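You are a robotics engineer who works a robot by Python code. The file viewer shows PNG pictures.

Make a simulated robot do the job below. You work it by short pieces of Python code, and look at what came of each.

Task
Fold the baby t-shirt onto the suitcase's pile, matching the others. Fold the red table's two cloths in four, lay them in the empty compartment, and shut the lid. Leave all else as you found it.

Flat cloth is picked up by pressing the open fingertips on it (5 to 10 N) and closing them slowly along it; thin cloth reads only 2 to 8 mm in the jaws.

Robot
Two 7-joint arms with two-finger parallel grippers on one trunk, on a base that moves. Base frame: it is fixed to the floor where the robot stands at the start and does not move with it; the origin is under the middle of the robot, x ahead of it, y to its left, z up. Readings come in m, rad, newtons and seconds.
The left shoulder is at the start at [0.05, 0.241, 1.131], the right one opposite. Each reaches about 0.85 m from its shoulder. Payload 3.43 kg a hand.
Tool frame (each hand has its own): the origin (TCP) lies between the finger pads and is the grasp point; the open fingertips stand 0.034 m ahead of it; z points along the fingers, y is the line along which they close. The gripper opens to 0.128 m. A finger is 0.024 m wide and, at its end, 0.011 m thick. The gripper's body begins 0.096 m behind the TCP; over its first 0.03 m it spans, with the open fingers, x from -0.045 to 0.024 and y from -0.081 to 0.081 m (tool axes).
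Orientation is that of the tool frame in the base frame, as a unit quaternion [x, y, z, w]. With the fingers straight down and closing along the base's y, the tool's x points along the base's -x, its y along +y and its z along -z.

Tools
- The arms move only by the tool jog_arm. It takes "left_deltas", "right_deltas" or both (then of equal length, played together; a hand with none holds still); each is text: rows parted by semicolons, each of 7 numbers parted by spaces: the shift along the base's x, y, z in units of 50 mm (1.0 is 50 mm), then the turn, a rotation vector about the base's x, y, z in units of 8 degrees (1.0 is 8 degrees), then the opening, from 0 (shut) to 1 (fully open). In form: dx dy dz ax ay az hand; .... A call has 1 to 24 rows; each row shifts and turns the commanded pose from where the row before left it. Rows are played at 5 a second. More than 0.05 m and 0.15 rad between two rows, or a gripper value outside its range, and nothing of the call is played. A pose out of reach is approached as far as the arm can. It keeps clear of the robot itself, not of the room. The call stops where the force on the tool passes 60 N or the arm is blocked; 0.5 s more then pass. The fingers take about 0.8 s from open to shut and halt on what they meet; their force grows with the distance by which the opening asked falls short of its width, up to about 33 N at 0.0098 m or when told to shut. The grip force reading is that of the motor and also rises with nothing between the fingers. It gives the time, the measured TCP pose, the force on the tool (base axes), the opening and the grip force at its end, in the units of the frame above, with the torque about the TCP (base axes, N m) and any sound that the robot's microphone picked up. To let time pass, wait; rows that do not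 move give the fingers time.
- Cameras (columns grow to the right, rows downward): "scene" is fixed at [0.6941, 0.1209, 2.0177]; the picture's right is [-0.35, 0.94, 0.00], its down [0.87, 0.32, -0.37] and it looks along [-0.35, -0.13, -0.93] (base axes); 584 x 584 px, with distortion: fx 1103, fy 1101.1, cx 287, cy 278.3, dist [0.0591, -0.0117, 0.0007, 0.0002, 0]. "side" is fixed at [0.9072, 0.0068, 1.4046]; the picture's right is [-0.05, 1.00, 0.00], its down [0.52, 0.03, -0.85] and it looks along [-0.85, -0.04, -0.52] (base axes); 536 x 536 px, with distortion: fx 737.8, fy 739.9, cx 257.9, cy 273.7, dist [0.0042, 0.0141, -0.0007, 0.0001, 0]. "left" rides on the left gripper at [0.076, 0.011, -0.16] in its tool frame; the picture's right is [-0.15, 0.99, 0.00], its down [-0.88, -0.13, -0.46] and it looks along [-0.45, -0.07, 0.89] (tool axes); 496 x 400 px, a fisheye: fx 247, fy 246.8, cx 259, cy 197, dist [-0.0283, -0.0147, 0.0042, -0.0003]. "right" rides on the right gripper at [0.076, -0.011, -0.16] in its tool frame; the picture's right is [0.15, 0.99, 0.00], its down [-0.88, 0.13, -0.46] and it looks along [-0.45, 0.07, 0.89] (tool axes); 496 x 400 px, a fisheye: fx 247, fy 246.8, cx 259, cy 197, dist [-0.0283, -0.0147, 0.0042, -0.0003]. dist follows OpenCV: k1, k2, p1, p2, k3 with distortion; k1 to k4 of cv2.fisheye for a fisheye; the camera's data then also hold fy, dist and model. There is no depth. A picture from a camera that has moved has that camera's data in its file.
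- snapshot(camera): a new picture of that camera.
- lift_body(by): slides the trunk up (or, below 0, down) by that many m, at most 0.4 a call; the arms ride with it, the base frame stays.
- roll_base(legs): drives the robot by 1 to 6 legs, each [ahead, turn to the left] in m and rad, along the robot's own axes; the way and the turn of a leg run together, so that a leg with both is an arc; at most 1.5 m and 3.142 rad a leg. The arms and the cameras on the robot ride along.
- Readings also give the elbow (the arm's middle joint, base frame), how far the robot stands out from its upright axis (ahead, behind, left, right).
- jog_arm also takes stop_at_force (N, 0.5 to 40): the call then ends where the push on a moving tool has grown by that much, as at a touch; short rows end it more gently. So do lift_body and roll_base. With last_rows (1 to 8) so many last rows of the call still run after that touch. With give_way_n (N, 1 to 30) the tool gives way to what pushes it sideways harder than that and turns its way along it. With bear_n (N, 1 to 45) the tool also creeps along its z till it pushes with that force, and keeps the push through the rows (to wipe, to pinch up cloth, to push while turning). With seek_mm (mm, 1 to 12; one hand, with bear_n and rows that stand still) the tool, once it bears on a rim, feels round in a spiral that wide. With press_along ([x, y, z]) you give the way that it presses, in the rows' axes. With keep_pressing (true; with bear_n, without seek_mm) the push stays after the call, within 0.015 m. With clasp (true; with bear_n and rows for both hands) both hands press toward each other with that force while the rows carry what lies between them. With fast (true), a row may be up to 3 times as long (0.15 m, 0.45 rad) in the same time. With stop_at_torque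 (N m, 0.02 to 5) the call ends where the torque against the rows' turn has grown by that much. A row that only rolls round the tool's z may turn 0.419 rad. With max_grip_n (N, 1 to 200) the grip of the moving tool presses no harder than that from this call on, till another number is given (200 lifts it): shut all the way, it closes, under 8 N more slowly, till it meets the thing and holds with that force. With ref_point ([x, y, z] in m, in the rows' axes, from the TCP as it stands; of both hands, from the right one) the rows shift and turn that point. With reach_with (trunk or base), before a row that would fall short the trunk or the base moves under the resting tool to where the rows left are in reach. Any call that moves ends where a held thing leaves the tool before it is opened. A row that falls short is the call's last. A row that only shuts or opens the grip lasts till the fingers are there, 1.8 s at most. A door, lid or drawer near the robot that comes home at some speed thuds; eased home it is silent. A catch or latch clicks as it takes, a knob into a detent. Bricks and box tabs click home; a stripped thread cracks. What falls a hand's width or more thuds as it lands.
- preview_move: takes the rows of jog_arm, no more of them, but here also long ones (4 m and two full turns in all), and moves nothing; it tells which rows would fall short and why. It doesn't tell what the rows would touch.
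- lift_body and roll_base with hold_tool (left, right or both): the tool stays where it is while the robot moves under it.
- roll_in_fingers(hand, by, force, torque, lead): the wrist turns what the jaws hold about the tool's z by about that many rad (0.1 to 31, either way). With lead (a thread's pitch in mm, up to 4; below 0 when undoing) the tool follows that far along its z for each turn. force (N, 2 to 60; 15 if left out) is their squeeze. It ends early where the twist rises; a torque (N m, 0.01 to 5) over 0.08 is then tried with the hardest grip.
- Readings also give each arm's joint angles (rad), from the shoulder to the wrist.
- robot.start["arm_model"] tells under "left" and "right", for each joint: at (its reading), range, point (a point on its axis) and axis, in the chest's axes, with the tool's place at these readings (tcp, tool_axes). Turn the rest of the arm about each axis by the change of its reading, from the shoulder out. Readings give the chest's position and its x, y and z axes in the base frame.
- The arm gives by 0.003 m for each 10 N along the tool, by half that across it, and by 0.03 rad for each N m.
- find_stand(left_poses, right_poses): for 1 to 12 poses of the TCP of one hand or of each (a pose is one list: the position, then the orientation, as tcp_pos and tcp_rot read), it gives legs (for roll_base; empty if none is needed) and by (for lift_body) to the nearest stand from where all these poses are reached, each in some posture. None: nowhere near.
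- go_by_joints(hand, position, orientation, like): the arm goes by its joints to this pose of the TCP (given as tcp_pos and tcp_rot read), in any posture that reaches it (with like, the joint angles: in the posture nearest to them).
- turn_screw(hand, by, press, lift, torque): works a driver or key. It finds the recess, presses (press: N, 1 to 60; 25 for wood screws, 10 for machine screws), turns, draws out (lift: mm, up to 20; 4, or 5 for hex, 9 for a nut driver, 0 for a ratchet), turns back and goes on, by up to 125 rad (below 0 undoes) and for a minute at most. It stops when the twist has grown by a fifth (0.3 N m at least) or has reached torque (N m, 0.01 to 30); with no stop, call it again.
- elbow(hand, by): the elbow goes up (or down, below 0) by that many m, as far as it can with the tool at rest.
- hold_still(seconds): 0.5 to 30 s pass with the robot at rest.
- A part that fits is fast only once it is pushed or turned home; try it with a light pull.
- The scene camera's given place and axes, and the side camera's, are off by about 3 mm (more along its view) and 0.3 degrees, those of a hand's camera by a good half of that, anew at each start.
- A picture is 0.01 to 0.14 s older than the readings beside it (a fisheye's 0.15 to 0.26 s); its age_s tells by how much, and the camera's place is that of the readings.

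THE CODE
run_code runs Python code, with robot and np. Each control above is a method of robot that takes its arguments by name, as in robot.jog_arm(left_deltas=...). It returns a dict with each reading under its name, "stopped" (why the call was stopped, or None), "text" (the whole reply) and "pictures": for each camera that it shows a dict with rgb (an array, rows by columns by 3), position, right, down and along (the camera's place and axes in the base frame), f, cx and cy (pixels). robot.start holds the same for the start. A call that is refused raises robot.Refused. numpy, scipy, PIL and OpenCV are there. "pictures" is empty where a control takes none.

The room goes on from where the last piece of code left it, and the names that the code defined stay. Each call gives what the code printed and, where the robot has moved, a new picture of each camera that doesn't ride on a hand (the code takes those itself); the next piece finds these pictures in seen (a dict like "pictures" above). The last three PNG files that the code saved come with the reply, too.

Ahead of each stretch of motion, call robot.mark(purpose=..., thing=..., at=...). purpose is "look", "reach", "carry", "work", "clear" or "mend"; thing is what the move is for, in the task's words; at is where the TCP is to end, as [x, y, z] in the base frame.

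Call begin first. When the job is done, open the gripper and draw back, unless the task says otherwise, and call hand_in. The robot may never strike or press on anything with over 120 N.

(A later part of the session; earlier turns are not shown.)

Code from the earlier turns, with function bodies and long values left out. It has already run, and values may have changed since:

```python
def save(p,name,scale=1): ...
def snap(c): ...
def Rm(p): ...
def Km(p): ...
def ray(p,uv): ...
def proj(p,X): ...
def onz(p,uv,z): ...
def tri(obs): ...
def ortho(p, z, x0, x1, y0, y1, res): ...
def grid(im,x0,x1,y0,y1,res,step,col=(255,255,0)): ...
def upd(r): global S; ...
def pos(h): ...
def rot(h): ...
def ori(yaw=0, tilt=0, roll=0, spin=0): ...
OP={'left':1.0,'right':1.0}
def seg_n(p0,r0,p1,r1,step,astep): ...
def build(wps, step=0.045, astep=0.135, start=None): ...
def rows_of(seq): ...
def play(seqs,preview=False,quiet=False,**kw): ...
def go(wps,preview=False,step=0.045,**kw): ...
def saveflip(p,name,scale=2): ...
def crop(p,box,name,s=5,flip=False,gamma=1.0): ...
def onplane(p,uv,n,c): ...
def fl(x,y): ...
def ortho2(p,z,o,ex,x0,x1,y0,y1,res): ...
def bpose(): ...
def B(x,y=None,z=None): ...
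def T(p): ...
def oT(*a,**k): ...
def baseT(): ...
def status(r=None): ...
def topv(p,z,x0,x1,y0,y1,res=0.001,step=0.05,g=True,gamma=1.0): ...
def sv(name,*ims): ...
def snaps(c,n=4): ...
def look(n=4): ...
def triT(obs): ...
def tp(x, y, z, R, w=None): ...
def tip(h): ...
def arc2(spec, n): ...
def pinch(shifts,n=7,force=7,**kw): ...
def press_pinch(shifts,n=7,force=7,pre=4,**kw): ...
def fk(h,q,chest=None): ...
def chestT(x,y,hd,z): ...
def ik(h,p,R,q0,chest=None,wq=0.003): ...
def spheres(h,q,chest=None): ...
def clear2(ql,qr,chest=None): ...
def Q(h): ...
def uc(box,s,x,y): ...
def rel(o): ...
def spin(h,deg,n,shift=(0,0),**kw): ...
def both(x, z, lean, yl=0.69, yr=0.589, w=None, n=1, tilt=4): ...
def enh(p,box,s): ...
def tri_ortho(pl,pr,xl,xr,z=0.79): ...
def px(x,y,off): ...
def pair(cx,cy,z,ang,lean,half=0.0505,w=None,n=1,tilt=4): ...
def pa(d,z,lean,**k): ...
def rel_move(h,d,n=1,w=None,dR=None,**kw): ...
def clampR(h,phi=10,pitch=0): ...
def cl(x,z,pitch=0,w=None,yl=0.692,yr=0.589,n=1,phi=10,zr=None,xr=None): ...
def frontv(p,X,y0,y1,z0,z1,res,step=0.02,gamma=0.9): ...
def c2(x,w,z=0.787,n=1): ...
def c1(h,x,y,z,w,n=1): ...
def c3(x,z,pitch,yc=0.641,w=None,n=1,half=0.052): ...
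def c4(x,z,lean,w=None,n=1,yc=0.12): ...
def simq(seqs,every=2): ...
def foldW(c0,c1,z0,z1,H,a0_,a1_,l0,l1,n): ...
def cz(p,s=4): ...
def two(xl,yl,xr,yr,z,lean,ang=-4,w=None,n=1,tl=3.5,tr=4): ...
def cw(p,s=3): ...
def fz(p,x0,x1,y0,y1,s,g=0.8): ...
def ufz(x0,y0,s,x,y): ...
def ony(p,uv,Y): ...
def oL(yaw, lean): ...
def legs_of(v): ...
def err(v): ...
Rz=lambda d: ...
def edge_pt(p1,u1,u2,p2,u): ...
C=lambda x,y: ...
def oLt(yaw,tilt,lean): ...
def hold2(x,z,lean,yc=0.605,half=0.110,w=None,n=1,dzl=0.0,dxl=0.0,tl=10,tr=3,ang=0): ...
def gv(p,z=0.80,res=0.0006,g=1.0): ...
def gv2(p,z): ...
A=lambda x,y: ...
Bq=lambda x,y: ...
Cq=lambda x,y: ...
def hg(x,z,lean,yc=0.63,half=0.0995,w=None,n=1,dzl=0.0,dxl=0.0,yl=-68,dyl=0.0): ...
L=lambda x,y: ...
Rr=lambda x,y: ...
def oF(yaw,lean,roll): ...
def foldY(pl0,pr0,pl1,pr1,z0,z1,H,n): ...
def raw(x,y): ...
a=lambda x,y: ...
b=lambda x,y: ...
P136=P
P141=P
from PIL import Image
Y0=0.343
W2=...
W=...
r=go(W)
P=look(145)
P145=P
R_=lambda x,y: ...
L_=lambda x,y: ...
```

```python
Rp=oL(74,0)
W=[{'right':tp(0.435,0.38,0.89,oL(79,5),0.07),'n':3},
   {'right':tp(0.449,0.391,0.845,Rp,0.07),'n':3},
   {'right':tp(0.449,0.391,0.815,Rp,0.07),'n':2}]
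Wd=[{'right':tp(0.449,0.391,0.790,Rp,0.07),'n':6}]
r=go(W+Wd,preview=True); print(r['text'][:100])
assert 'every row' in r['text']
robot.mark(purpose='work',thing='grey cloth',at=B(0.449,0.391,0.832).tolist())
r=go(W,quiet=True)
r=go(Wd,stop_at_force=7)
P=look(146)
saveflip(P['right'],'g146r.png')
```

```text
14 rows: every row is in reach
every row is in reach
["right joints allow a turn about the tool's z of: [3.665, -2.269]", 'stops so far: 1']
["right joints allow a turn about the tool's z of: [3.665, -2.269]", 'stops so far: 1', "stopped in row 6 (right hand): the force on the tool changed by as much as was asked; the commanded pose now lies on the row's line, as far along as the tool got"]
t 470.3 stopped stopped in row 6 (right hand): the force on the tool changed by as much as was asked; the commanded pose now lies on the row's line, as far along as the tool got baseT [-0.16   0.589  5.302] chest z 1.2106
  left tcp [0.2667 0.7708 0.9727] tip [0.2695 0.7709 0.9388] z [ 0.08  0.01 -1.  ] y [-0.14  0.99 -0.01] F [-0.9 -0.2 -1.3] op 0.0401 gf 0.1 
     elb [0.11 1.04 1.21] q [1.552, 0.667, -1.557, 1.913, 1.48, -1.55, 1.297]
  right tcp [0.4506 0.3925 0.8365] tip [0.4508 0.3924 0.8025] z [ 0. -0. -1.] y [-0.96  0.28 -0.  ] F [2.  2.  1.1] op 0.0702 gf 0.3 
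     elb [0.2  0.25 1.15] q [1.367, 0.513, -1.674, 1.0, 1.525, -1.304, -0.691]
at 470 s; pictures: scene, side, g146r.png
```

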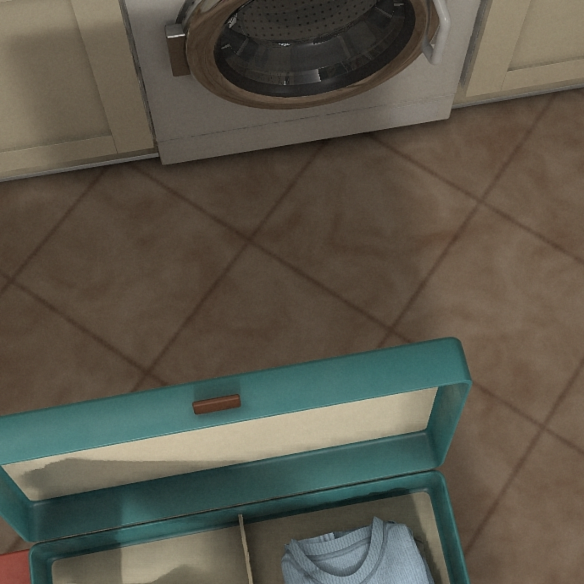

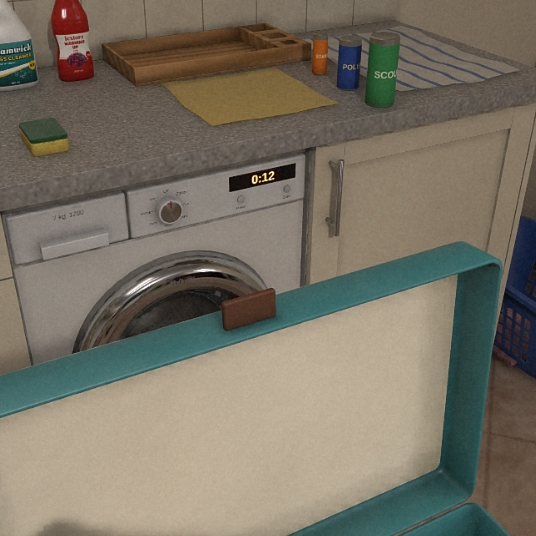

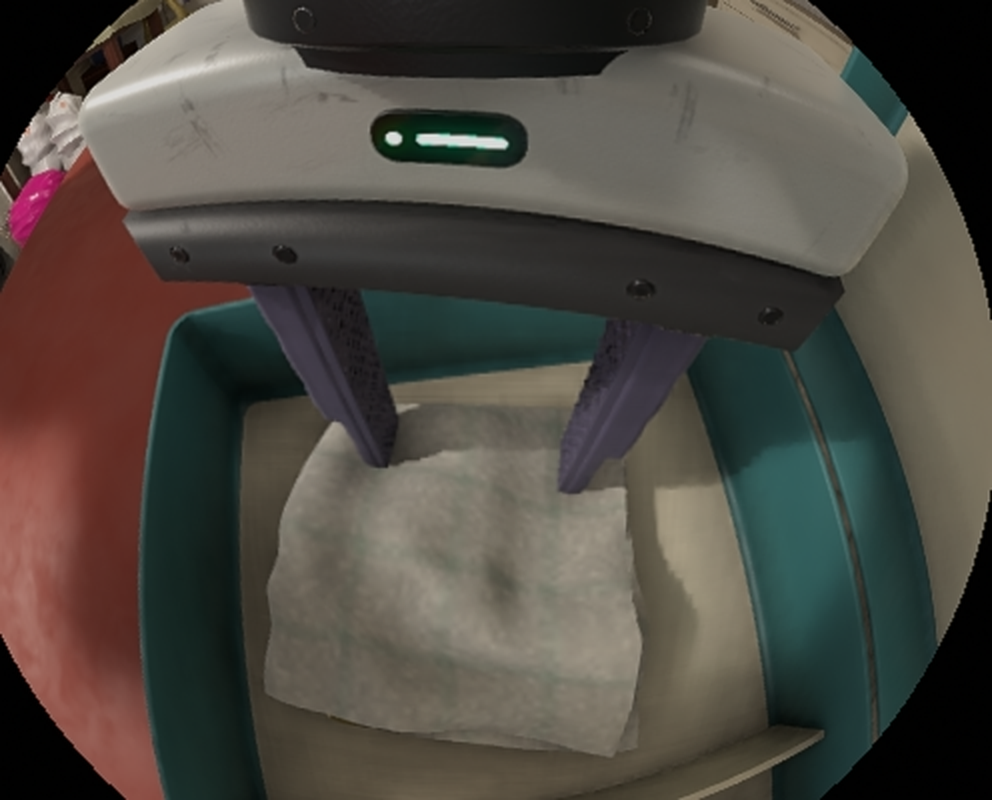

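```python
P146=P
sc=snap('scene'); sd=snap('side')
def crop(p,x0,x1,y0,y1,s):
    return np.array(Image.fromarray(p['rgb'][y0:y1,x0:x1]).resize(((x1-x0)*s,(y1-y0)*s),Image.BICUBIC))
Image.fromarray(np.hstack([crop(sd,205,295,275,345,7),crop(sc,175,265,370,440,7)])).save('g147a.png')
Image.fromarray(np.hstack([crop(sd,426,536,226,336,5),crop(sc,400,510,320,430,5)])).save('g147b.png')
sv('g147c.png',fz(P141['right'],390,460,315,390,8,1.0))
```

```text
at 470 s; pictures: g147a.png, g147b.png, g147c.png
```

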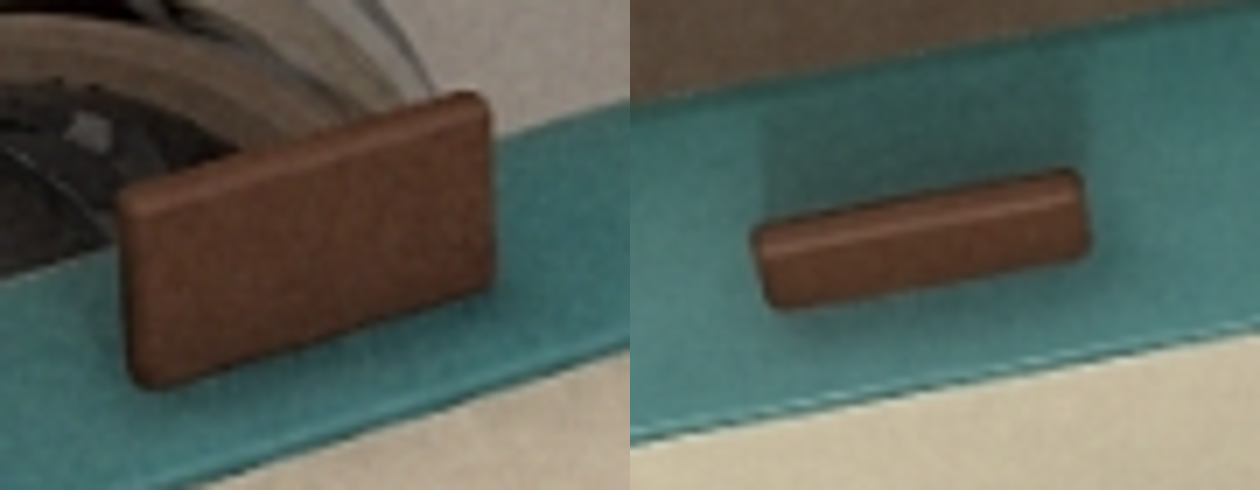

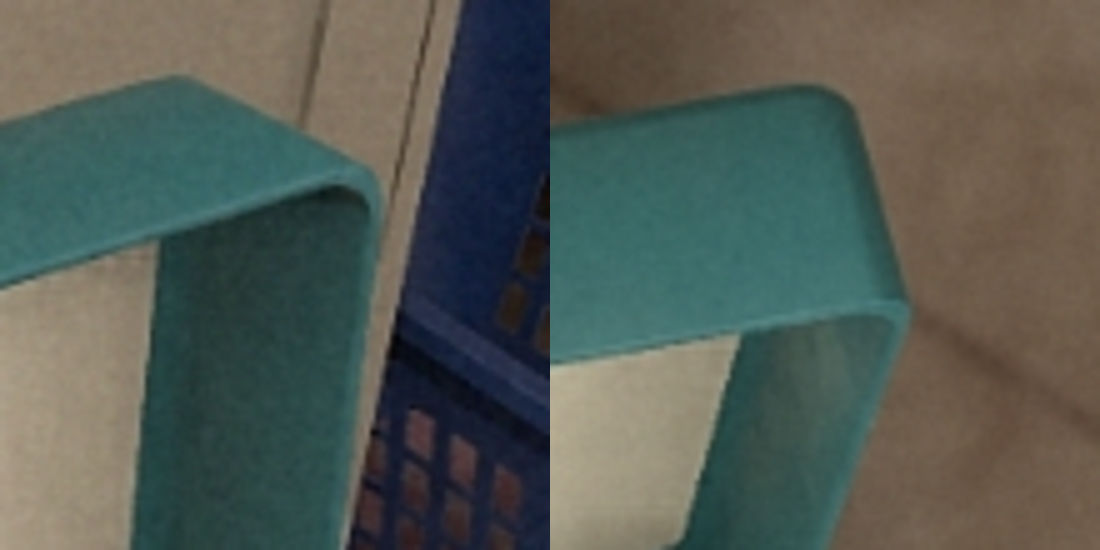

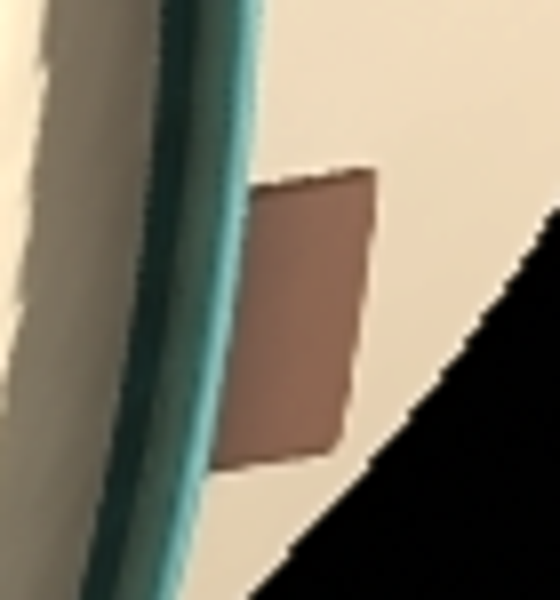

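```python
SD=lambda x,y:(sd,(205+(x+0.5)/7-0.5,275+(y+0.5)/7-0.5)); SC=lambda x,y:(sc,(175+(x-630+0.5)/7-0.5,370+(y+0.5)/7-0.5)); HR=lambda x,y:(P141['right'],ufz(390,315,8,x,y))
print('top front +Y',triT([SD(128,218),SC(757,255)]),triT([SD(128,218),SC(757,255),HR(378,168)]))
print('top front -Y',triT([SD(493,108),SC(1085,196)]),triT([SD(493,108),SC(1085,196),HR(338,453)]))
print('bot front +Y',triT([SD(138,394),SC(771,312)]))
print('bot front -Y',triT([SD(496,289),SC(1092,254)]))
print('top back +Y',triT([SD(115,190),SC(750,228)]))
print('top back -Y',triT([SD(475,85),SC(1079,165)]))
S2=lambda x,y:(sd,(426+(x+0.5)/5-0.5,226+(y+0.5)/5-0.5)); C2=lambda x,y:(sc,(400+(x-550+0.5)/5-0.5,320+(y+0.5)/5-0.5))
print('rim corner',triT([S2(368,180),C2(903,303)]))
print('back corner',triT([S2(190,78),C2(838,92)]))
# hinge gap in the right camera, several poses
def ray(p,uv):
    a=T(onz(p,uv,0.80)[0]); o=T(np.array(p['position'])); d=a-o; return o,d/np.linalg.norm(d)
Pl={'141':(P141['right'],[(425,605),(412,700),(400,790)]),'145':(P145['right'],[(690,425),(690,560),(682,700)])}
for k,(p,uvs) in Pl.items():
    for uv in uvs:
        print(k,[np.round(T(onz(p,fl(*uv),z)[0]),4) for z in (0.843,0.847,0.851)])
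for uv in [(790,355),(835,480),(868,620),(877,720)]:
    print('146',[np.round(T(onz(P146['right'],fl(*uv),z)[0]),4) for z in (0.843,0.847,0.851)])
for uv in [(60,539),(240,510),(420,472)]:
    print('scene',[np.round(T(onz(sc,uv,z)[0]),4) for z in (0.843,0.847,0.851)])
```

```text
top front +Y (array([0.6204, 0.2473, 1.1247]), [[0.9, 0.2], [-0.7, -0.3]]) (array([0.6184, 0.2492, 1.1282]), [[-0.5, -1.8], [-2.9, 1.4], [1.0, -2.5]])
top front -Y (array([0.62  , 0.2076, 1.1255]), [[0.5, 0.1], [-0.4, -0.2]]) (array([0.6184, 0.2096, 1.1285]), [[-1.1, -1.7], [-2.7, 1.1], [1.1, -2.6]])
bot front +Y (array([0.6187, 0.2475, 1.105 ]), [[1.0, 0.2], [-0.8, -0.3]])
bot front -Y (array([0.6185, 0.2078, 1.1047]), [[0.4, 0.1], [-0.3, -0.2]])
top back +Y (array([0.6233, 0.2474, 1.1264]), [[0.7, 0.1], [-0.5, -0.2]])
top back -Y (array([0.6237, 0.2077, 1.1262]), [[0.4, 0.1], [-0.3, -0.2]])
rim corner (array([0.6054, 0.009 , 1.1006]), [[-0.4, -0.1], [0.3, 0.2]])
back corner (array([0.645 , 0.0109, 1.1003]), [[-0.0, -0.0], [0.0, 0.0]])
Traceback (most recent call last):
  File "code193", line 13, in ray
    a=T(onz(p,uv,0.80)[0]); o=T(np.array(p['position'])); d=a-o; return o,d/np.linalg.norm(d)
        ~~~^^^^^^^^^^^
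  File "code2", line 39, in onz
    d=ray(p,uv); t=(z-p['position'][2])/d[:,2]
  File "code193", line 13, in ray
    a=T(onz(p,uv,0.80)[0]); o=T(np.array(p['position'])); d=a-o; return o,d/np.linalg.norm(d)
        ~~~^^^^^^^^^^^
  File "code2", line 39, in onz
    d=ray(p,uv); t=(z-p['position'][2])/d[:,2]
RecursionError: maximum recursion depth exceeded
at 470 s; pictures: none, as the robot has not moved
```

```python
import cv2
print({k:(v if k!='rgb' else None) for k,v in P146['right'].items()}); print({k:(v if k!='rgb' else None) for k,v in sc.items()})
def ray(p,uv):
    uv=np.array(uv,float).reshape(-1,1,2)
    K=np.array([[p['f'],0,p['cx']],[0,p.get('fy',p['f']),p['cy']],[0,0,1.]])
    D=np.array(p['dist'],float)
    if len(D)==4:
        xd=(uv[:,0,0]-K[0,2])/K[0,0]; yd=(uv[:,0,1]-K[1,2])/K[1,1]
        rd=np.hypot(xd,yd); th=rd.copy()
        for _ in range(20):
            f=th*(1+D[0]*th**2+D[1]*th**4+D[2]*th**6+D[3]*th**8)-rd
            df=1+3*D[0]*th**2+5*D[1]*th**4+7*D[2]*th**6+9*D[3]*th**8
            th=th-f/df
        s=np.sin(th)/np.maximum(rd,1e-9)
        c=np.stack([xd*s,yd*s,np.cos(th)],1)
    else:
        n=cv2.undistortPoints(uv,K,D).reshape(-1,2)
        c=np.c_[n,np.ones(len(n))]
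    d=c@np.array([p['right'],p['down'],p['along']],float)
    return d/np.linalg.norm(d,axis=1,keepdims=True)
print('check',T(onz(P136['right'],fl(208,568),0.785)[0]),'expected [0.233 0.455]')
print('check',triT([SD(493,108),SC(1085,196)]))
Pl={'141':(P141['right'],[(425,605),(412,700),(400,790)]),'145':(P145['right'],[(690,425),(690,560),(682,700)]),'146':(P146['right'],[(790,355),(835,480),(868,620),(877,720)])}
for k,(p,uvs) in Pl.items():
    for uv in uvs:
        print(k,[np.round(T(onz(p,fl(*uv),z)[0]),4) for z in (0.843,0.847,0.851)])
for uv in [(60,539),(240,510),(420,472)]:
    print('scene',[np.round(T(onz(sc,uv,z)[0]),4) for z in (0.843,0.847,0.851)])
```

```text
{'position': array([ 0.6877, -0.0036,  0.996 ]), 'right': array([ 0.9186,  0.3951, -0.0049]), 'down': array([ 0.3541, -0.8176,  0.4541]), 'along': array([ 0.1754, -0.4188, -0.891 ]), 'f': 247.0, 'cx': 259.0, 'cy': 197.0, 'fy': 246.8, 'dist': array([-0.0283, -0.0147,  0.0042, -0.0003]), 'model': 'fisheye', 'age_s': 0.238, 'rgb': None}
{'position': array([0.6941, 0.1209, 2.0177]), 'right': array([-0.3485,  0.9373,  0.    ]), 'down': array([ 0.8712,  0.3239, -0.3691]), 'along': array([-0.3459, -0.1286, -0.9294]), 'f': 1103.0, 'cx': 287.0, 'cy': 278.3, 'fy': 1101.1, 'dist': array([ 0.0591, -0.0117,  0.0007,  0.0002,  0.    ]), 'model': 'radial', 'age_s': 0.035, 'rgb': None}
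check [0.2334 0.4554 0.785 ] expected [0.233 0.455]
check (array([0.62  , 0.2076, 1.1255]), [[0.5, 0.1], [-0.4, -0.1]])
141 [array([0.5971, 0.2908, 0.843 ]), array([0.5929, 0.2905, 0.847 ]), array([0.5887, 0.2902, 0.851 ])]
141 [array([0.5998, 0.22  , 0.843 ]), array([0.5956, 0.2209, 0.847 ]), array([0.5914, 0.2218, 0.851 ])]
141 [array([0.6024, 0.1457, 0.843 ]), array([0.5981, 0.1478, 0.847 ]), array([0.5939, 0.1499, 0.851 ])]
145 [array([0.5951, 0.447 , 0.843 ]), array([0.5917, 0.4445, 0.847 ]), array([0.5883, 0.4419, 0.851 ])]
145 [array([0.5941, 0.3366, 0.843 ]), array([0.5907, 0.3356, 0.847 ]), array([0.5873, 0.3346, 0.851 ])]
145 [array([0.5981, 0.2312, 0.843 ]), array([0.5947, 0.2317, 0.847 ]), array([0.5913, 0.2322, 0.851 ])]
146 [array([0.5933, 0.4006, 0.843 ]), array([0.5893, 0.3985, 0.847 ]), array([0.5852, 0.3963, 0.851 ])]
146 [array([0.5919, 0.3411, 0.843 ]), array([0.5879, 0.3405, 0.847 ]), array([0.5839, 0.3398, 0.851 ])]
146 [array([0.5924, 0.2792, 0.843 ]), array([0.5884, 0.2802, 0.847 ]), array([0.5844, 0.2812, 0.851 ])]
146 [array([0.5927, 0.2317, 0.843 ]), array([0.5886, 0.2339, 0.847 ]), array([0.5846, 0.2362, 0.851 ])]
scene [array([0.5839, 0.4144, 0.843 ]), array([0.5832, 0.4137, 0.847 ]), array([0.5825, 0.4131, 0.851 ])]
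scene [array([0.5783, 0.2253, 0.843 ]), array([0.5776, 0.2252, 0.847 ]), array([0.5769, 0.2252, 0.851 ])]
scene [array([0.5828, 0.0295, 0.843 ]), array([0.582 , 0.0301, 0.847 ]), array([0.5813, 0.0307, 0.851 ])]
at 470 s; pictures: none, as the robot has not moved
```

```python
HG=np.array([0.586,0.848]); YT=0.229; TH0=94.3
def rot2(p,deg):
    a=np.radians(deg); d=np.array(p)-HG
    return HG+np.array([d[0]*np.cos(a)-d[1]*np.sin(a), d[0]*np.sin(a)+d[1]*np.cos(a)])
def fu(a):
    a=np.radians(a); return np.array([np.sin(a),-np.cos(a)]),np.array([np.cos(a),np.sin(a)])
def arc(P0,Q0,a0,a1,phis,w):
    f,u=fu(a0); s=(np.array(Q0)-P0)@f; t=(np.array(Q0)-P0)@u
    out=[]
    for ph in phis:
        # the hand turns with the lid at first, then lets the tab pivot evenly
        a=a0+(a1-a0)*ph/TH0
        f,u=fu(a); q=rot2(Q0,ph); p=q-s*f-t*u
        out.append({'right':tp(p[0],YT,p[1],oL(0,a),w),'n':1})
    return out
for a0,a1 in [(30,75),(35,70),(40,65)]:
    P0=np.array([0.627,1.115]); f,u=fu(a0); pre=P0-0.05*f
    W=[{'right':tp(0.45,0.39,0.86,oL(74,0),0.07)},{'right':tp(0.45,0.35,0.98,oL(45,12),0.07)},{'right':tp(0.52,0.26,1.14,oL(10,a0-3),0.07)},{'right':tp(pre[0],YT,pre[1]+0.01,oL(0,a0),0.07)},{'right':tp(P0[0],YT,P0[1],oL(0,a0),0.07)}]
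    # long rows for preview only
    WA=W+arc(P0,(0.621,1.118),a0,a1,np.linspace(0,TH0,9)[1:],0.07)
    seq=build(WA,step=0.6,astep=2.0)
    try:
        r=play(seq,preview=True,quiet=True); print(a0,a1,r['text'][:700])
    except Exception as e: print(a0,a1,'ERR',e)
```

```text
13 rows: every row is in reach
30 75 every row is in reach
13 rows: every row is in reach
35 70 every row is in reach
13 rows: every row is in reach
40 65 every row is in reach
at 470 s; pictures: scene, side
```

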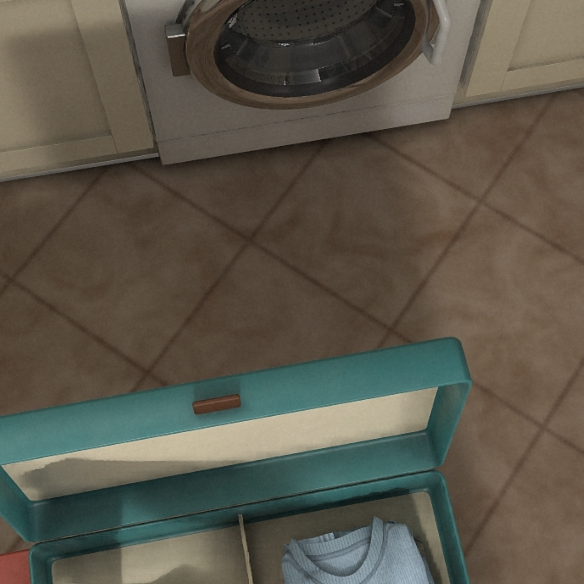

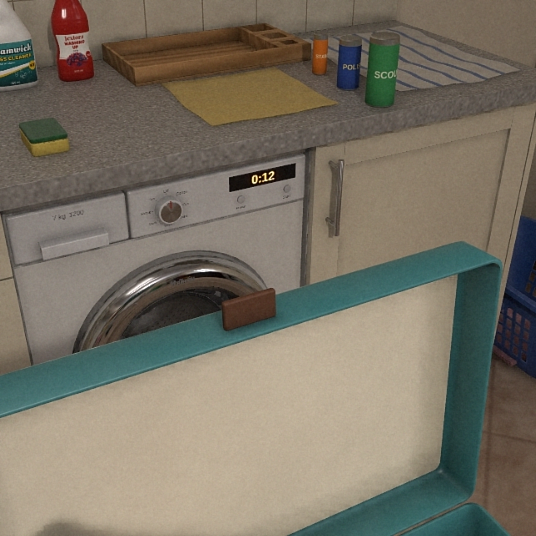

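```python
W=[{'right':tp(0.45,0.392,0.83,oL(74,0),0.07),'n':1},
   {'right':tp(0.45,0.385,0.885,oL(70,2),0.07),'n':2},
   {'right':tp(0.46,0.29,1.02,oL(22,16),0.07),'n':7}]
r=go(W,preview=True); print(r['text'][:100])
assert 'every row' in r['text']
robot.mark(purpose='reach',thing='lid',at=B(0.61,0.229,1.144).tolist())
r=go(W)
P=look(148)
saveflip(P['right'],'g148r.png')
sv('g148t.png',topv(P['right'],0.82,0.30,0.60,-0.02,0.48,res=0.0005,gamma=0.9))
sv('g148y.png',fz(P['left'],385,496,110,230,6,1.0))
```

```text
10 rows: every row is in reach
every row is in reach
["right joints allow a turn about the tool's z of: [2.793, -3.142]", 'stops so far: 1']
t 472.9 stopped None baseT [-0.16   0.589  5.302] chest z 1.2107
  left tcp [0.2669 0.7707 0.9728] tip [0.2697 0.7709 0.9389] z [ 0.08  0.01 -1.  ] y [-0.14  0.99 -0.01] F [-0.9  0.2 -1.1] op 0.0401 gf 0.0 
     elb [0.11 1.04 1.21] q [1.552, 0.667, -1.557, 1.913, 1.48, -1.55, 1.297]
  right tcp [0.449  0.2885 1.0517] tip [0.4583 0.2886 1.019 ] z [ 0.28  0.   -0.96] y [-0.36  0.93 -0.1 ] F [ 2.7 -0.2 -0.2] op 0.0701 gf 0.0 
     elb [0.13 0.13 1.24] q [1.712, 0.956, -1.564, 1.471, 1.48, -1.471, 0.227]
at 473 s; pictures: scene, side, g148r.png, g148t.png, g148y.png
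```

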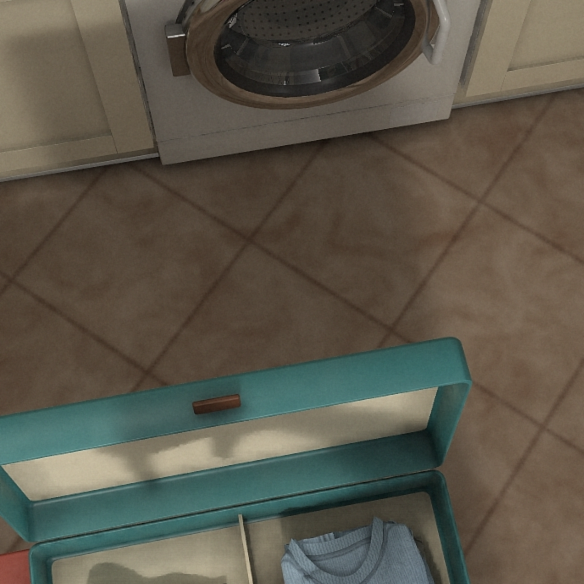

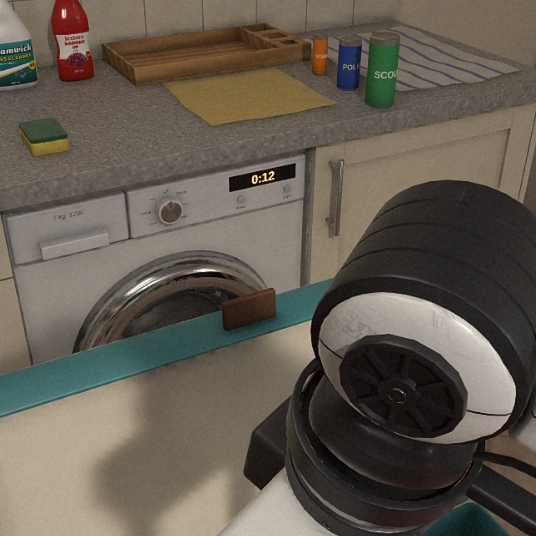

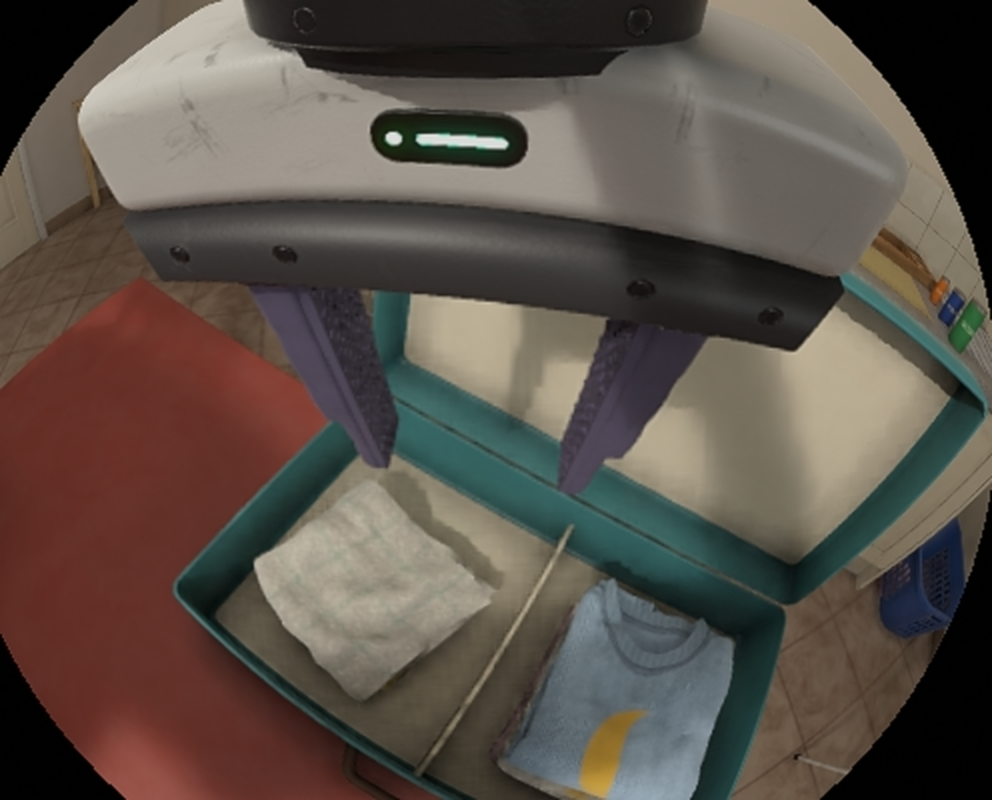

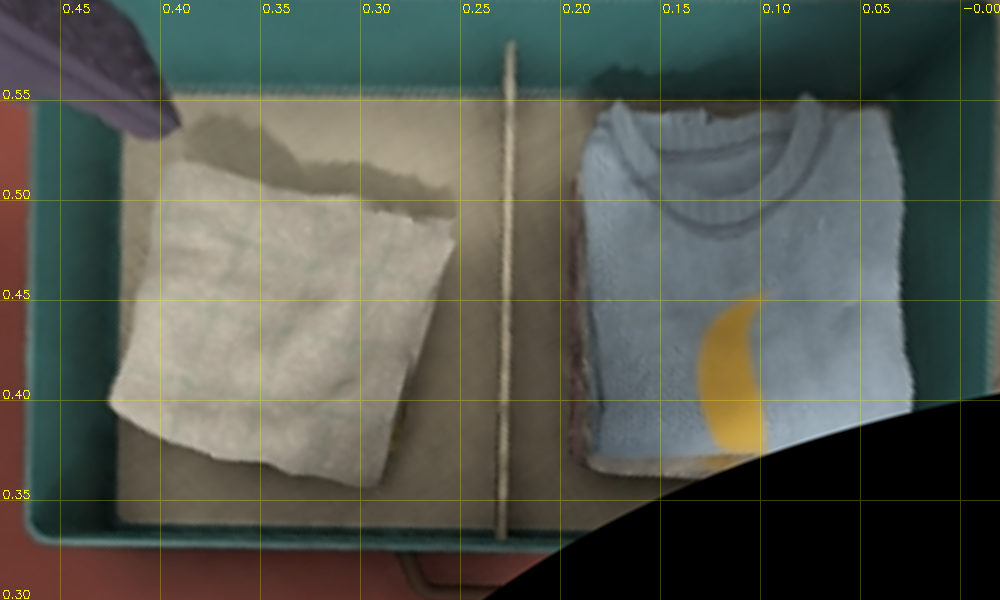

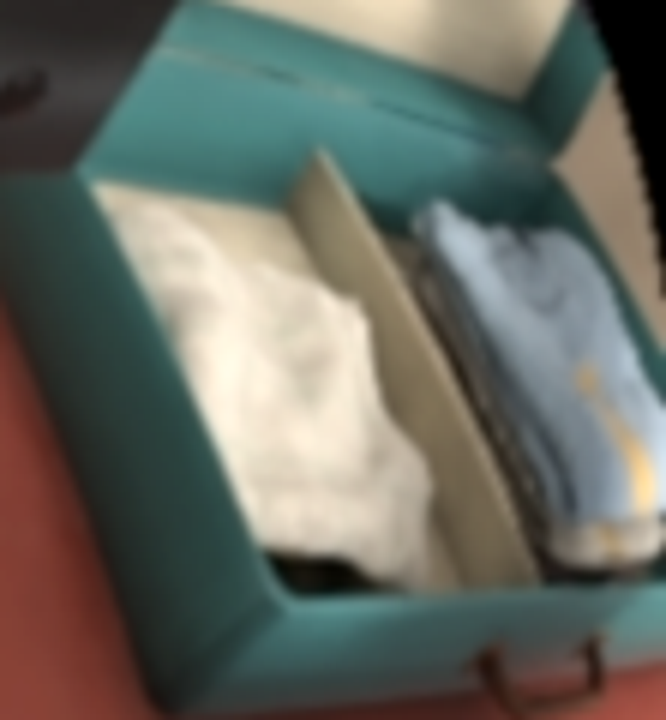

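```python
W=[{'right':tp(0.53,0.245,1.135,oL(5,27),0.07),'n':4},
   {'right':tp(0.59,0.229,1.158,oL(0,30),0.066),'n':2},
   {'right':tp(0.607,0.229,1.147,oL(0,30),0.064),'n':1}]
r=go(W,preview=True); print(r['text'][:100])
assert 'every row' in r['text']
r=go(W)
P=look(149)
saveflip(P['right'],'g149r.png')
sv('g149z.png',fz(P['right'],170,320,190,320,6,1.0))
```

```text
7 rows: every row is in reach
every row is in reach
["right joints allow a turn about the tool's z of: [2.967, -2.967]", 'stops so far: 1']
t 474.8 stopped None baseT [-0.16   0.589  5.302] chest z 1.2107
  left tcp [0.2669 0.7705 0.9728] tip [0.2697 0.7707 0.9389] z [ 0.08  0.01 -1.  ] y [-0.14  0.99 -0.01] F [-1.   0.1 -1.5] op 0.0401 gf 0.1 
     elb [0.11 1.04 1.21] q [1.552, 0.665, -1.557, 1.913, 1.48, -1.55, 1.297]
  right tcp [0.5903 0.2295 1.1771] tip [0.6074 0.2296 1.1477] z [ 0.5   0.   -0.86] y [-0.  1.  0.] F [ 1.6 -2.5 -1.7] op 0.0641 gf 0.1 
     elb [0.19 0.23 1.28] q [1.841, 0.579, -1.452, 0.56, 1.433, -1.381, 0.063]
at 475 s; pictures: scene, side, g149r.png, g149z.png
```

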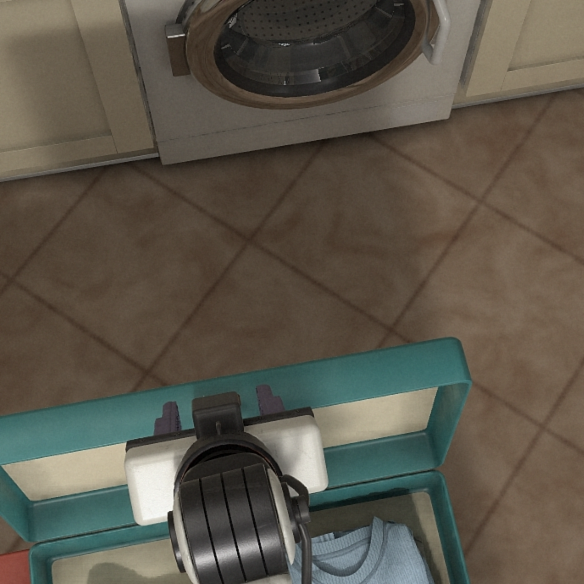

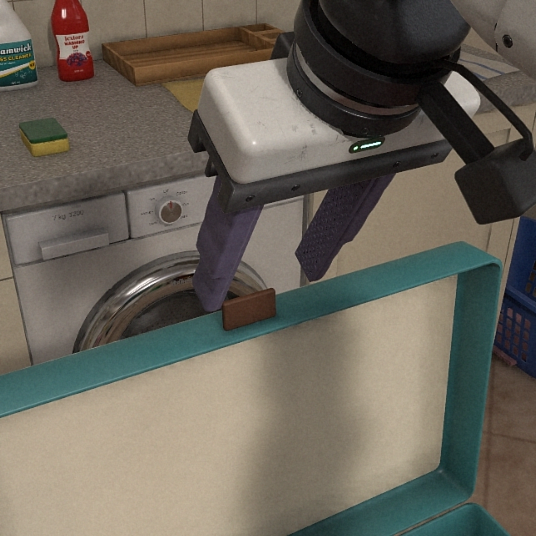

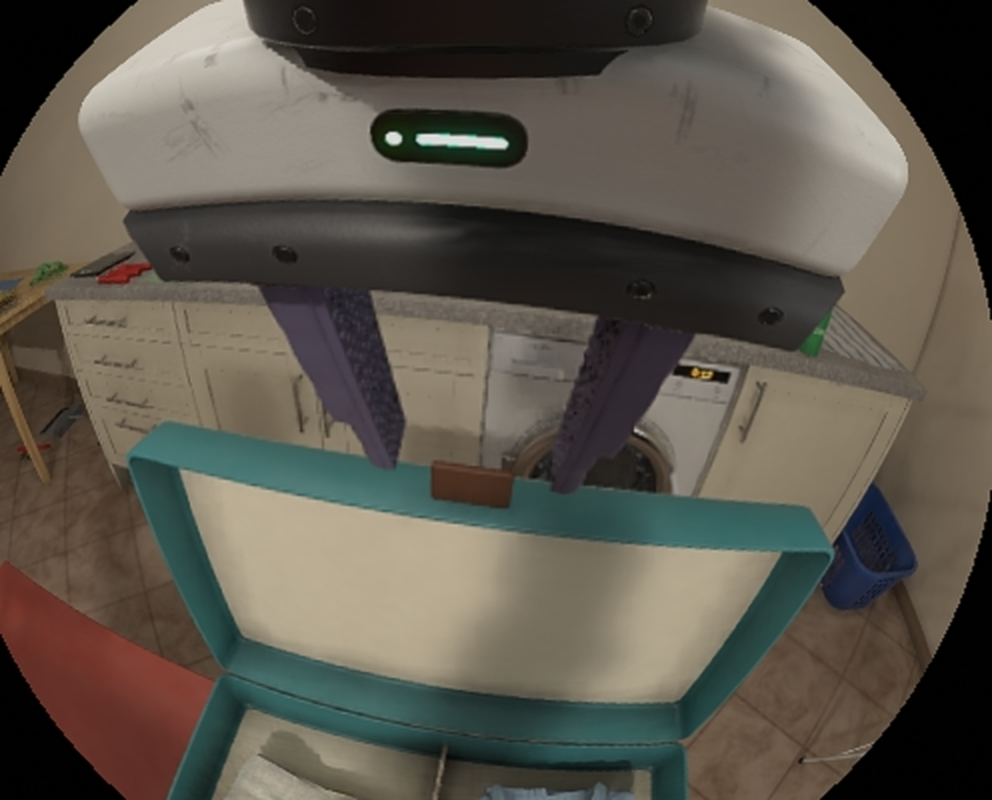

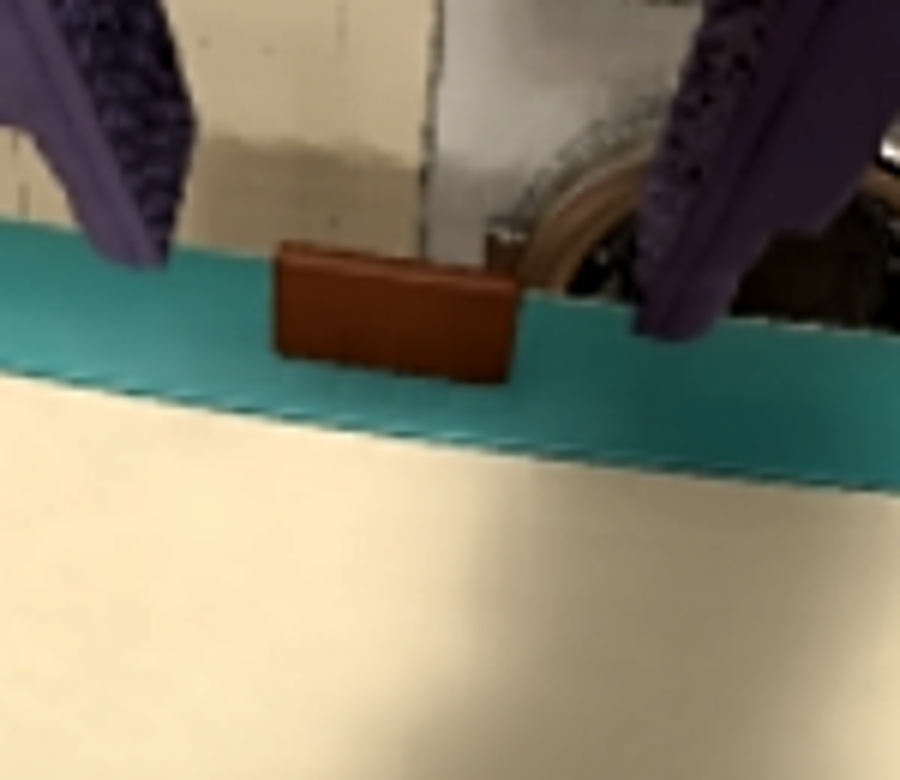

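```python
P149=P
H2=lambda x,y:(P['right'],ufz(170,190,6,x,y))
print('top +Y hands',triT([H2(277,257),HR(378,168)]),' all',triT([H2(277,257),HR(378,168),SC(757,255)]))
print('top -Y hands',triT([H2(519,290),HR(338,453)]),' all',triT([H2(519,290),HR(338,453),SC(1085,196)]))
print('bot +Y',triT([H2(277,356),SC(771,312)]),'bot -Y',triT([H2(508,385),SC(1092,254)]))
for uv in [(300,696),(450,728),(600,740)]:
    print('hinge',[np.round(T(onz(P['right'],fl(*uv),z)[0]),4) for z in (0.843,0.847,0.851,0.855)])
# the fixed cameras' offset, from the fingertips
sd2=seen['side']; sc2=seen['scene']
Rr=rot('right'); pr=pos('right')
for sy in (1,-1):
    for sx in (1,-1):
        q=pr+Rr.apply([sx*0.012,sy*0.032,0.034])
        print(sy,sx,np.round(T(q),4),np.round(proj(sd2,q),1),np.round(proj(sc2,q),1))
Image.fromarray(np.hstack([crop(sd2,185,335,230,340,5),crop(sc2,150,300,360,470,5)])).save('g149a.png')
```

```text
top +Y hands (array([0.617 , 0.2507, 1.1285]), [[1.3, 0.5], [0.4, -1.2]])  all (array([0.6184, 0.2493, 1.1284]), [[-0.4, 1.1], [0.8, -2.4], [-3.1, 1.4]])
top -Y hands (array([0.6166, 0.2124, 1.1289]), [[0.6, 0.2], [0.2, -0.5]])  all (array([0.6184, 0.2106, 1.1286]), [[-1.5, 1.0], [0.9, -1.8], [-3.7, 1.2]])
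bot +Y (array([0.6176, 0.2481, 1.1064]), [[-1.2, -0.0], [-1.3, 0.5]]) bot -Y (array([0.6177, 0.2093, 1.107 ]), [[-1.8, -0.3], [-2.0, 0.3]])
hinge [array([0.5901, 0.3661, 0.843 ]), array([0.5888, 0.3647, 0.847 ]), array([0.5875, 0.3634, 0.851 ]), array([0.5861, 0.362 , 0.855 ])]
hinge [array([0.5927, 0.2272, 0.843 ]), array([0.5913, 0.2271, 0.847 ]), array([0.59 , 0.227, 0.851]), array([0.5886, 0.2269, 0.855 ])]
hinge [array([0.5937, 0.0921, 0.843 ]), array([0.5923, 0.0932, 0.847 ]), array([0.5909, 0.0944, 0.851 ]), array([0.5896, 0.0955, 0.855 ])]
1 1 [0.5969 0.2616 1.1417] [[219.1 308.1]] [[177.3 431.2]]
1 -1 [0.6176 0.2616 1.1538] [[204.6 276.5]] [[172.1 402.8]]
-1 1 [0.5972 0.1976 1.1416] [[305.6 282.4]] [[255.3 416.6]]
-1 -1 [0.6179 0.1976 1.1536] [[290.2 252.9]] [[250.4 388.3]]
at 475 s; pictures: g149a.png
```

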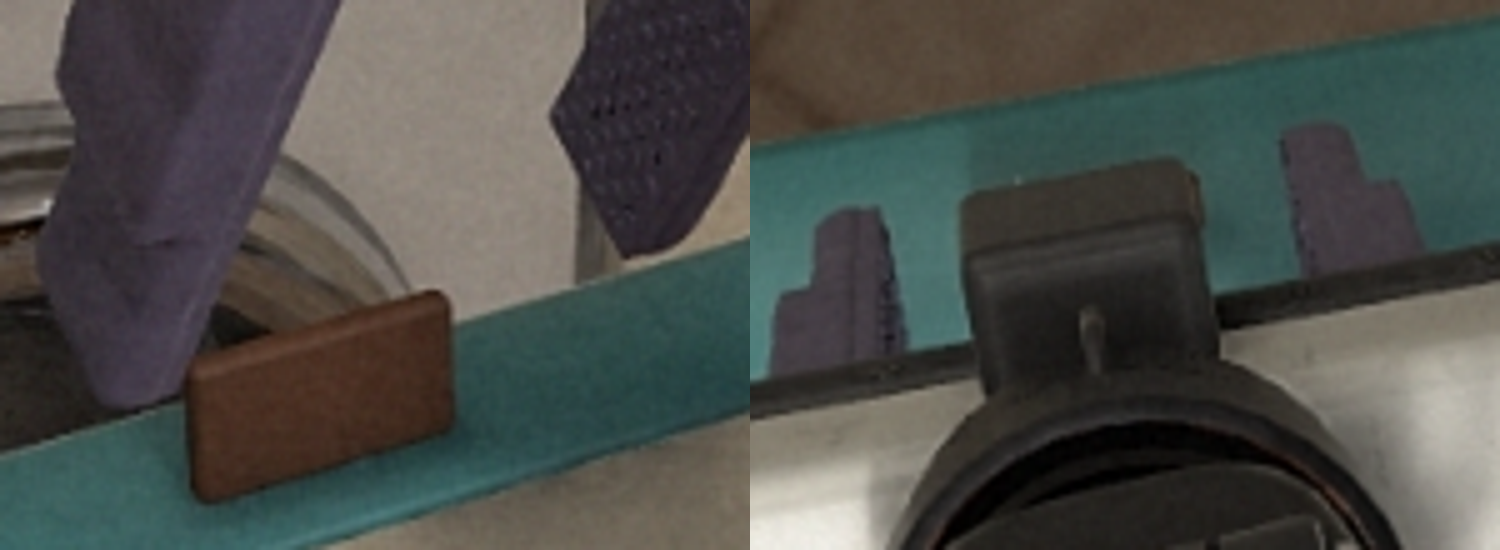

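```python
HG=np.array([0.587,0.849]); YT=0.2315; TH0=93.5
P0=np.array([0.625,1.117]); Q0=(0.619,1.1215)
W=[{'right':tp(0.618,YT,1.129,oL(0,30),0.056),'n':1},{'right':tp(P0[0],YT,P0[1],oL(0,30),0.052),'n':2}]
r=go(W,preview=True); print(r['text'][:100])
assert 'every row' in r['text']
robot.mark(purpose='reach',thing='lid',at=B(0.608,YT,1.146).tolist())
r=go(W)
r=robot.jog_arm(right_deltas='0 0 0 0 0 0 0',max_grip_n=22); upd(r); OP['right']=0.0; status()
P=look(150)
sv('g150z.png',fz(P['right'],170,320,190,320,6,1.0))
Image.fromarray(crop(snap('side'),185,335,230,360,6)).save('g150a.png')
```

```text
3 rows: every row is in reach
every row is in reach
["right joints allow a turn about the tool's z of: [2.967, -2.967]", 'stops so far: 1']
t 476.1 stopped None baseT [-0.16   0.589  5.302] chest z 1.2107
  left tcp [0.2669 0.7707 0.9728] tip [0.2697 0.7708 0.9389] z [ 0.08  0.01 -1.  ] y [-0.14  0.99 -0.01] F [-0.7  0.3 -1.6] op 0.0401 gf 0.0 
     elb [0.11 1.04 1.21] q [1.552, 0.667, -1.557, 1.913, 1.48, -1.55, 1.297]
  right tcp [0.608  0.231  1.1458] tip [0.625  0.2307 1.1163] z [ 0.5  -0.01 -0.87] y [ 0.    1.   -0.01] F [ 4.4 -1.2  0.3] op 0.0512 gf 0.0 
     elb [0.2  0.25 1.27] q [1.787, 0.497, -1.44, 0.412, 1.422, -1.314, 0.003]
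t 476.9 stopped None baseT [-0.16   0.589  5.302] chest z 1.2107
  left tcp [0.2669 0.7707 0.9728] tip [0.2697 0.7709 0.9389] z [ 0.08  0.01 -1.  ] y [-0.14  0.99 -0.01] F [-0.7  0.3 -1.6] op 0.0401 gf 0.0 
     elb [0.11 1.04 1.21] q [1.552, 0.667, -1.557, 1.913, 1.48, -1.55, 1.297]
  right tcp [0.6082 0.2312 1.1459] tip [0.6252 0.2311 1.1165] z [ 0.5  -0.   -0.87] y [ 0.  1. -0.] F [ 4.1 -0.7 -0.2] op 0.0398 gf 19.9 
     elb [0.2  0.25 1.27] q [1.787, 0.497, -1.438, 0.412, 1.422, -1.314, 0.003]
at 477 s; pictures: scene, side, g150z.png, g150a.png
```

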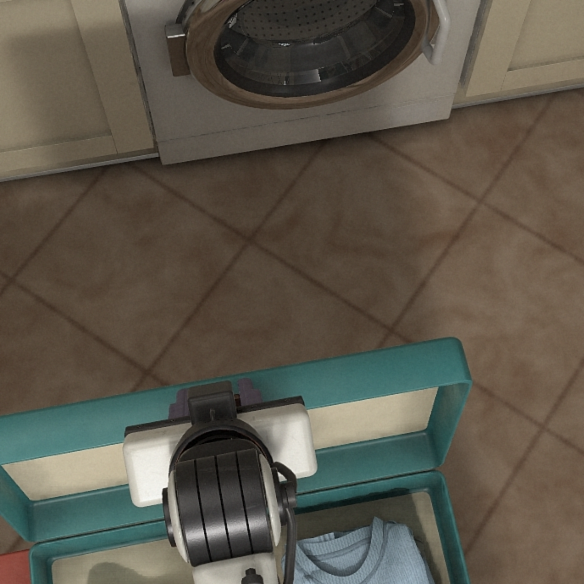

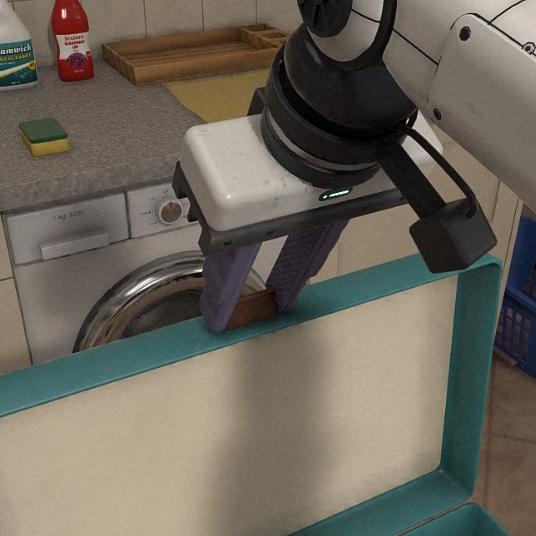

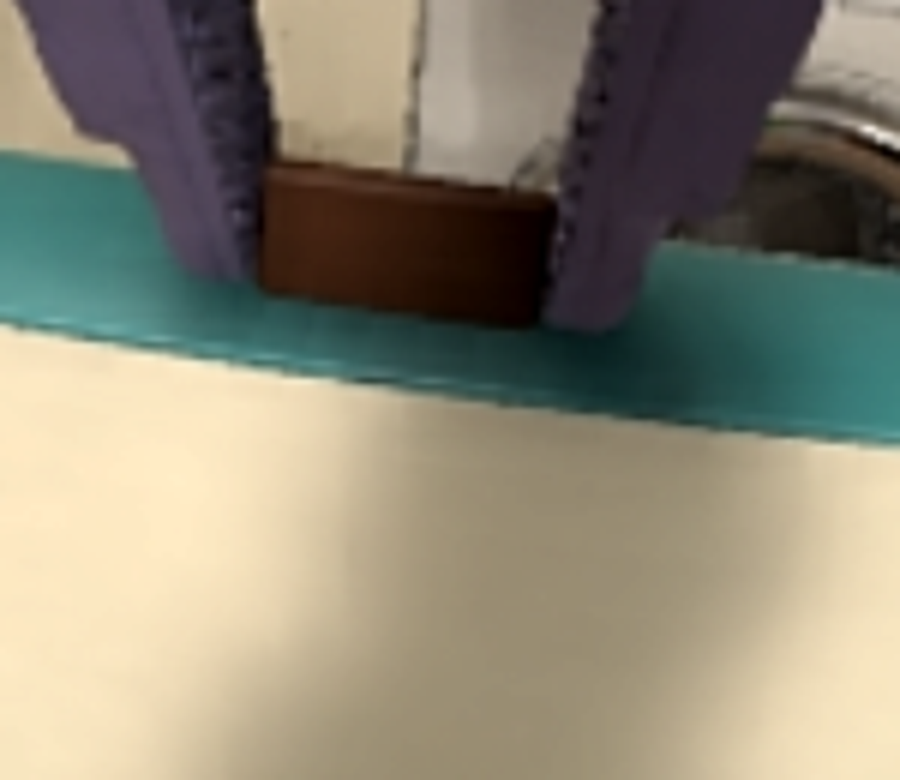

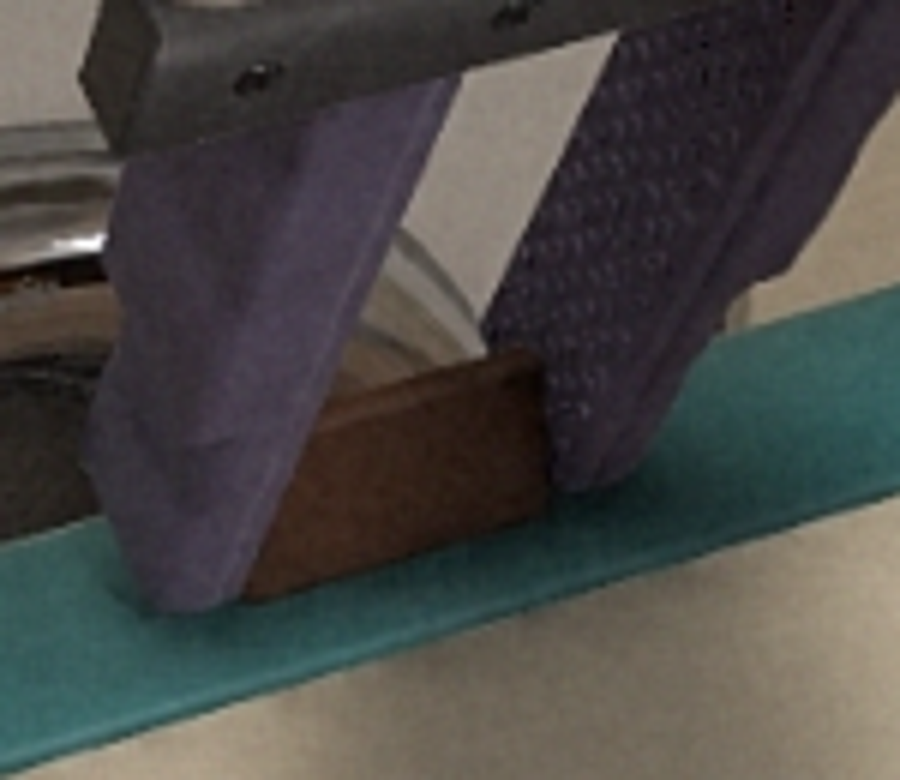

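```python
A0,A1=30,72
WA=arc(P0,Q0,A0,A1,[1.5,4,8,12,16,20,24,28,32,35],0.0)
WB=arc(P0,Q0,A0,A1,[38,42,46,50,54,58,62,66,70,74,78,81,84,86],0.0)
WC=arc(P0,Q0,A0,A1,[88,90,91.5,93,94],0.0)
r=go(WA+WB,preview=True); print(r['text'][:200])
assert 'every row' in r['text']
robot.mark(purpose='work',thing='lid',at=B(0.288,YT,0.875).tolist())
r=go(WA)
print([l for l in r['text'].split('\n') if 'torque' in l or 'sound' in l or 'heard' in l])
P=look(151)
sv('g151z.png',fz(P['right'],170,320,190,320,6,1.0))
```

```text
24 rows: every row is in reach
every row is in reach
["right joints allow a turn about the tool's z of: [2.269, -3.665]", 'stops so far: 1']
t 479.4 stopped None baseT [-0.16   0.589  5.302] chest z 1.211
  left tcp [0.2666 0.7707 0.973 ] tip [0.2694 0.7709 0.9391] z [ 0.08  0.01 -1.  ] y [-0.14  0.99 -0.01] F [-0.4  0.3 -1.3] op 0.0401 gf 0.0 
     elb [0.11 1.04 1.21] q [1.552, 0.667, -1.557, 1.913, 1.48, -1.55, 1.297]
  right tcp [0.4379 0.2315 1.1134] tip [0.4624 0.2314 1.0899] z [ 0.72 -0.   -0.69] y [0. 1. 0.] F [ 1.5 -1.2  3.6] op 0.0398 gf 19.6 
     elb [0.02 0.07 1.22] q [1.663, 1.367, -1.461, 1.929, 1.143, -1.121, 0.744]
['left_ft_torque: [-0.02, 0.05, 0.09]', 'right_ft_torque: [0.32, 0.31, 0.38]']
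at 479 s; pictures: scene, side, g151z.png
```

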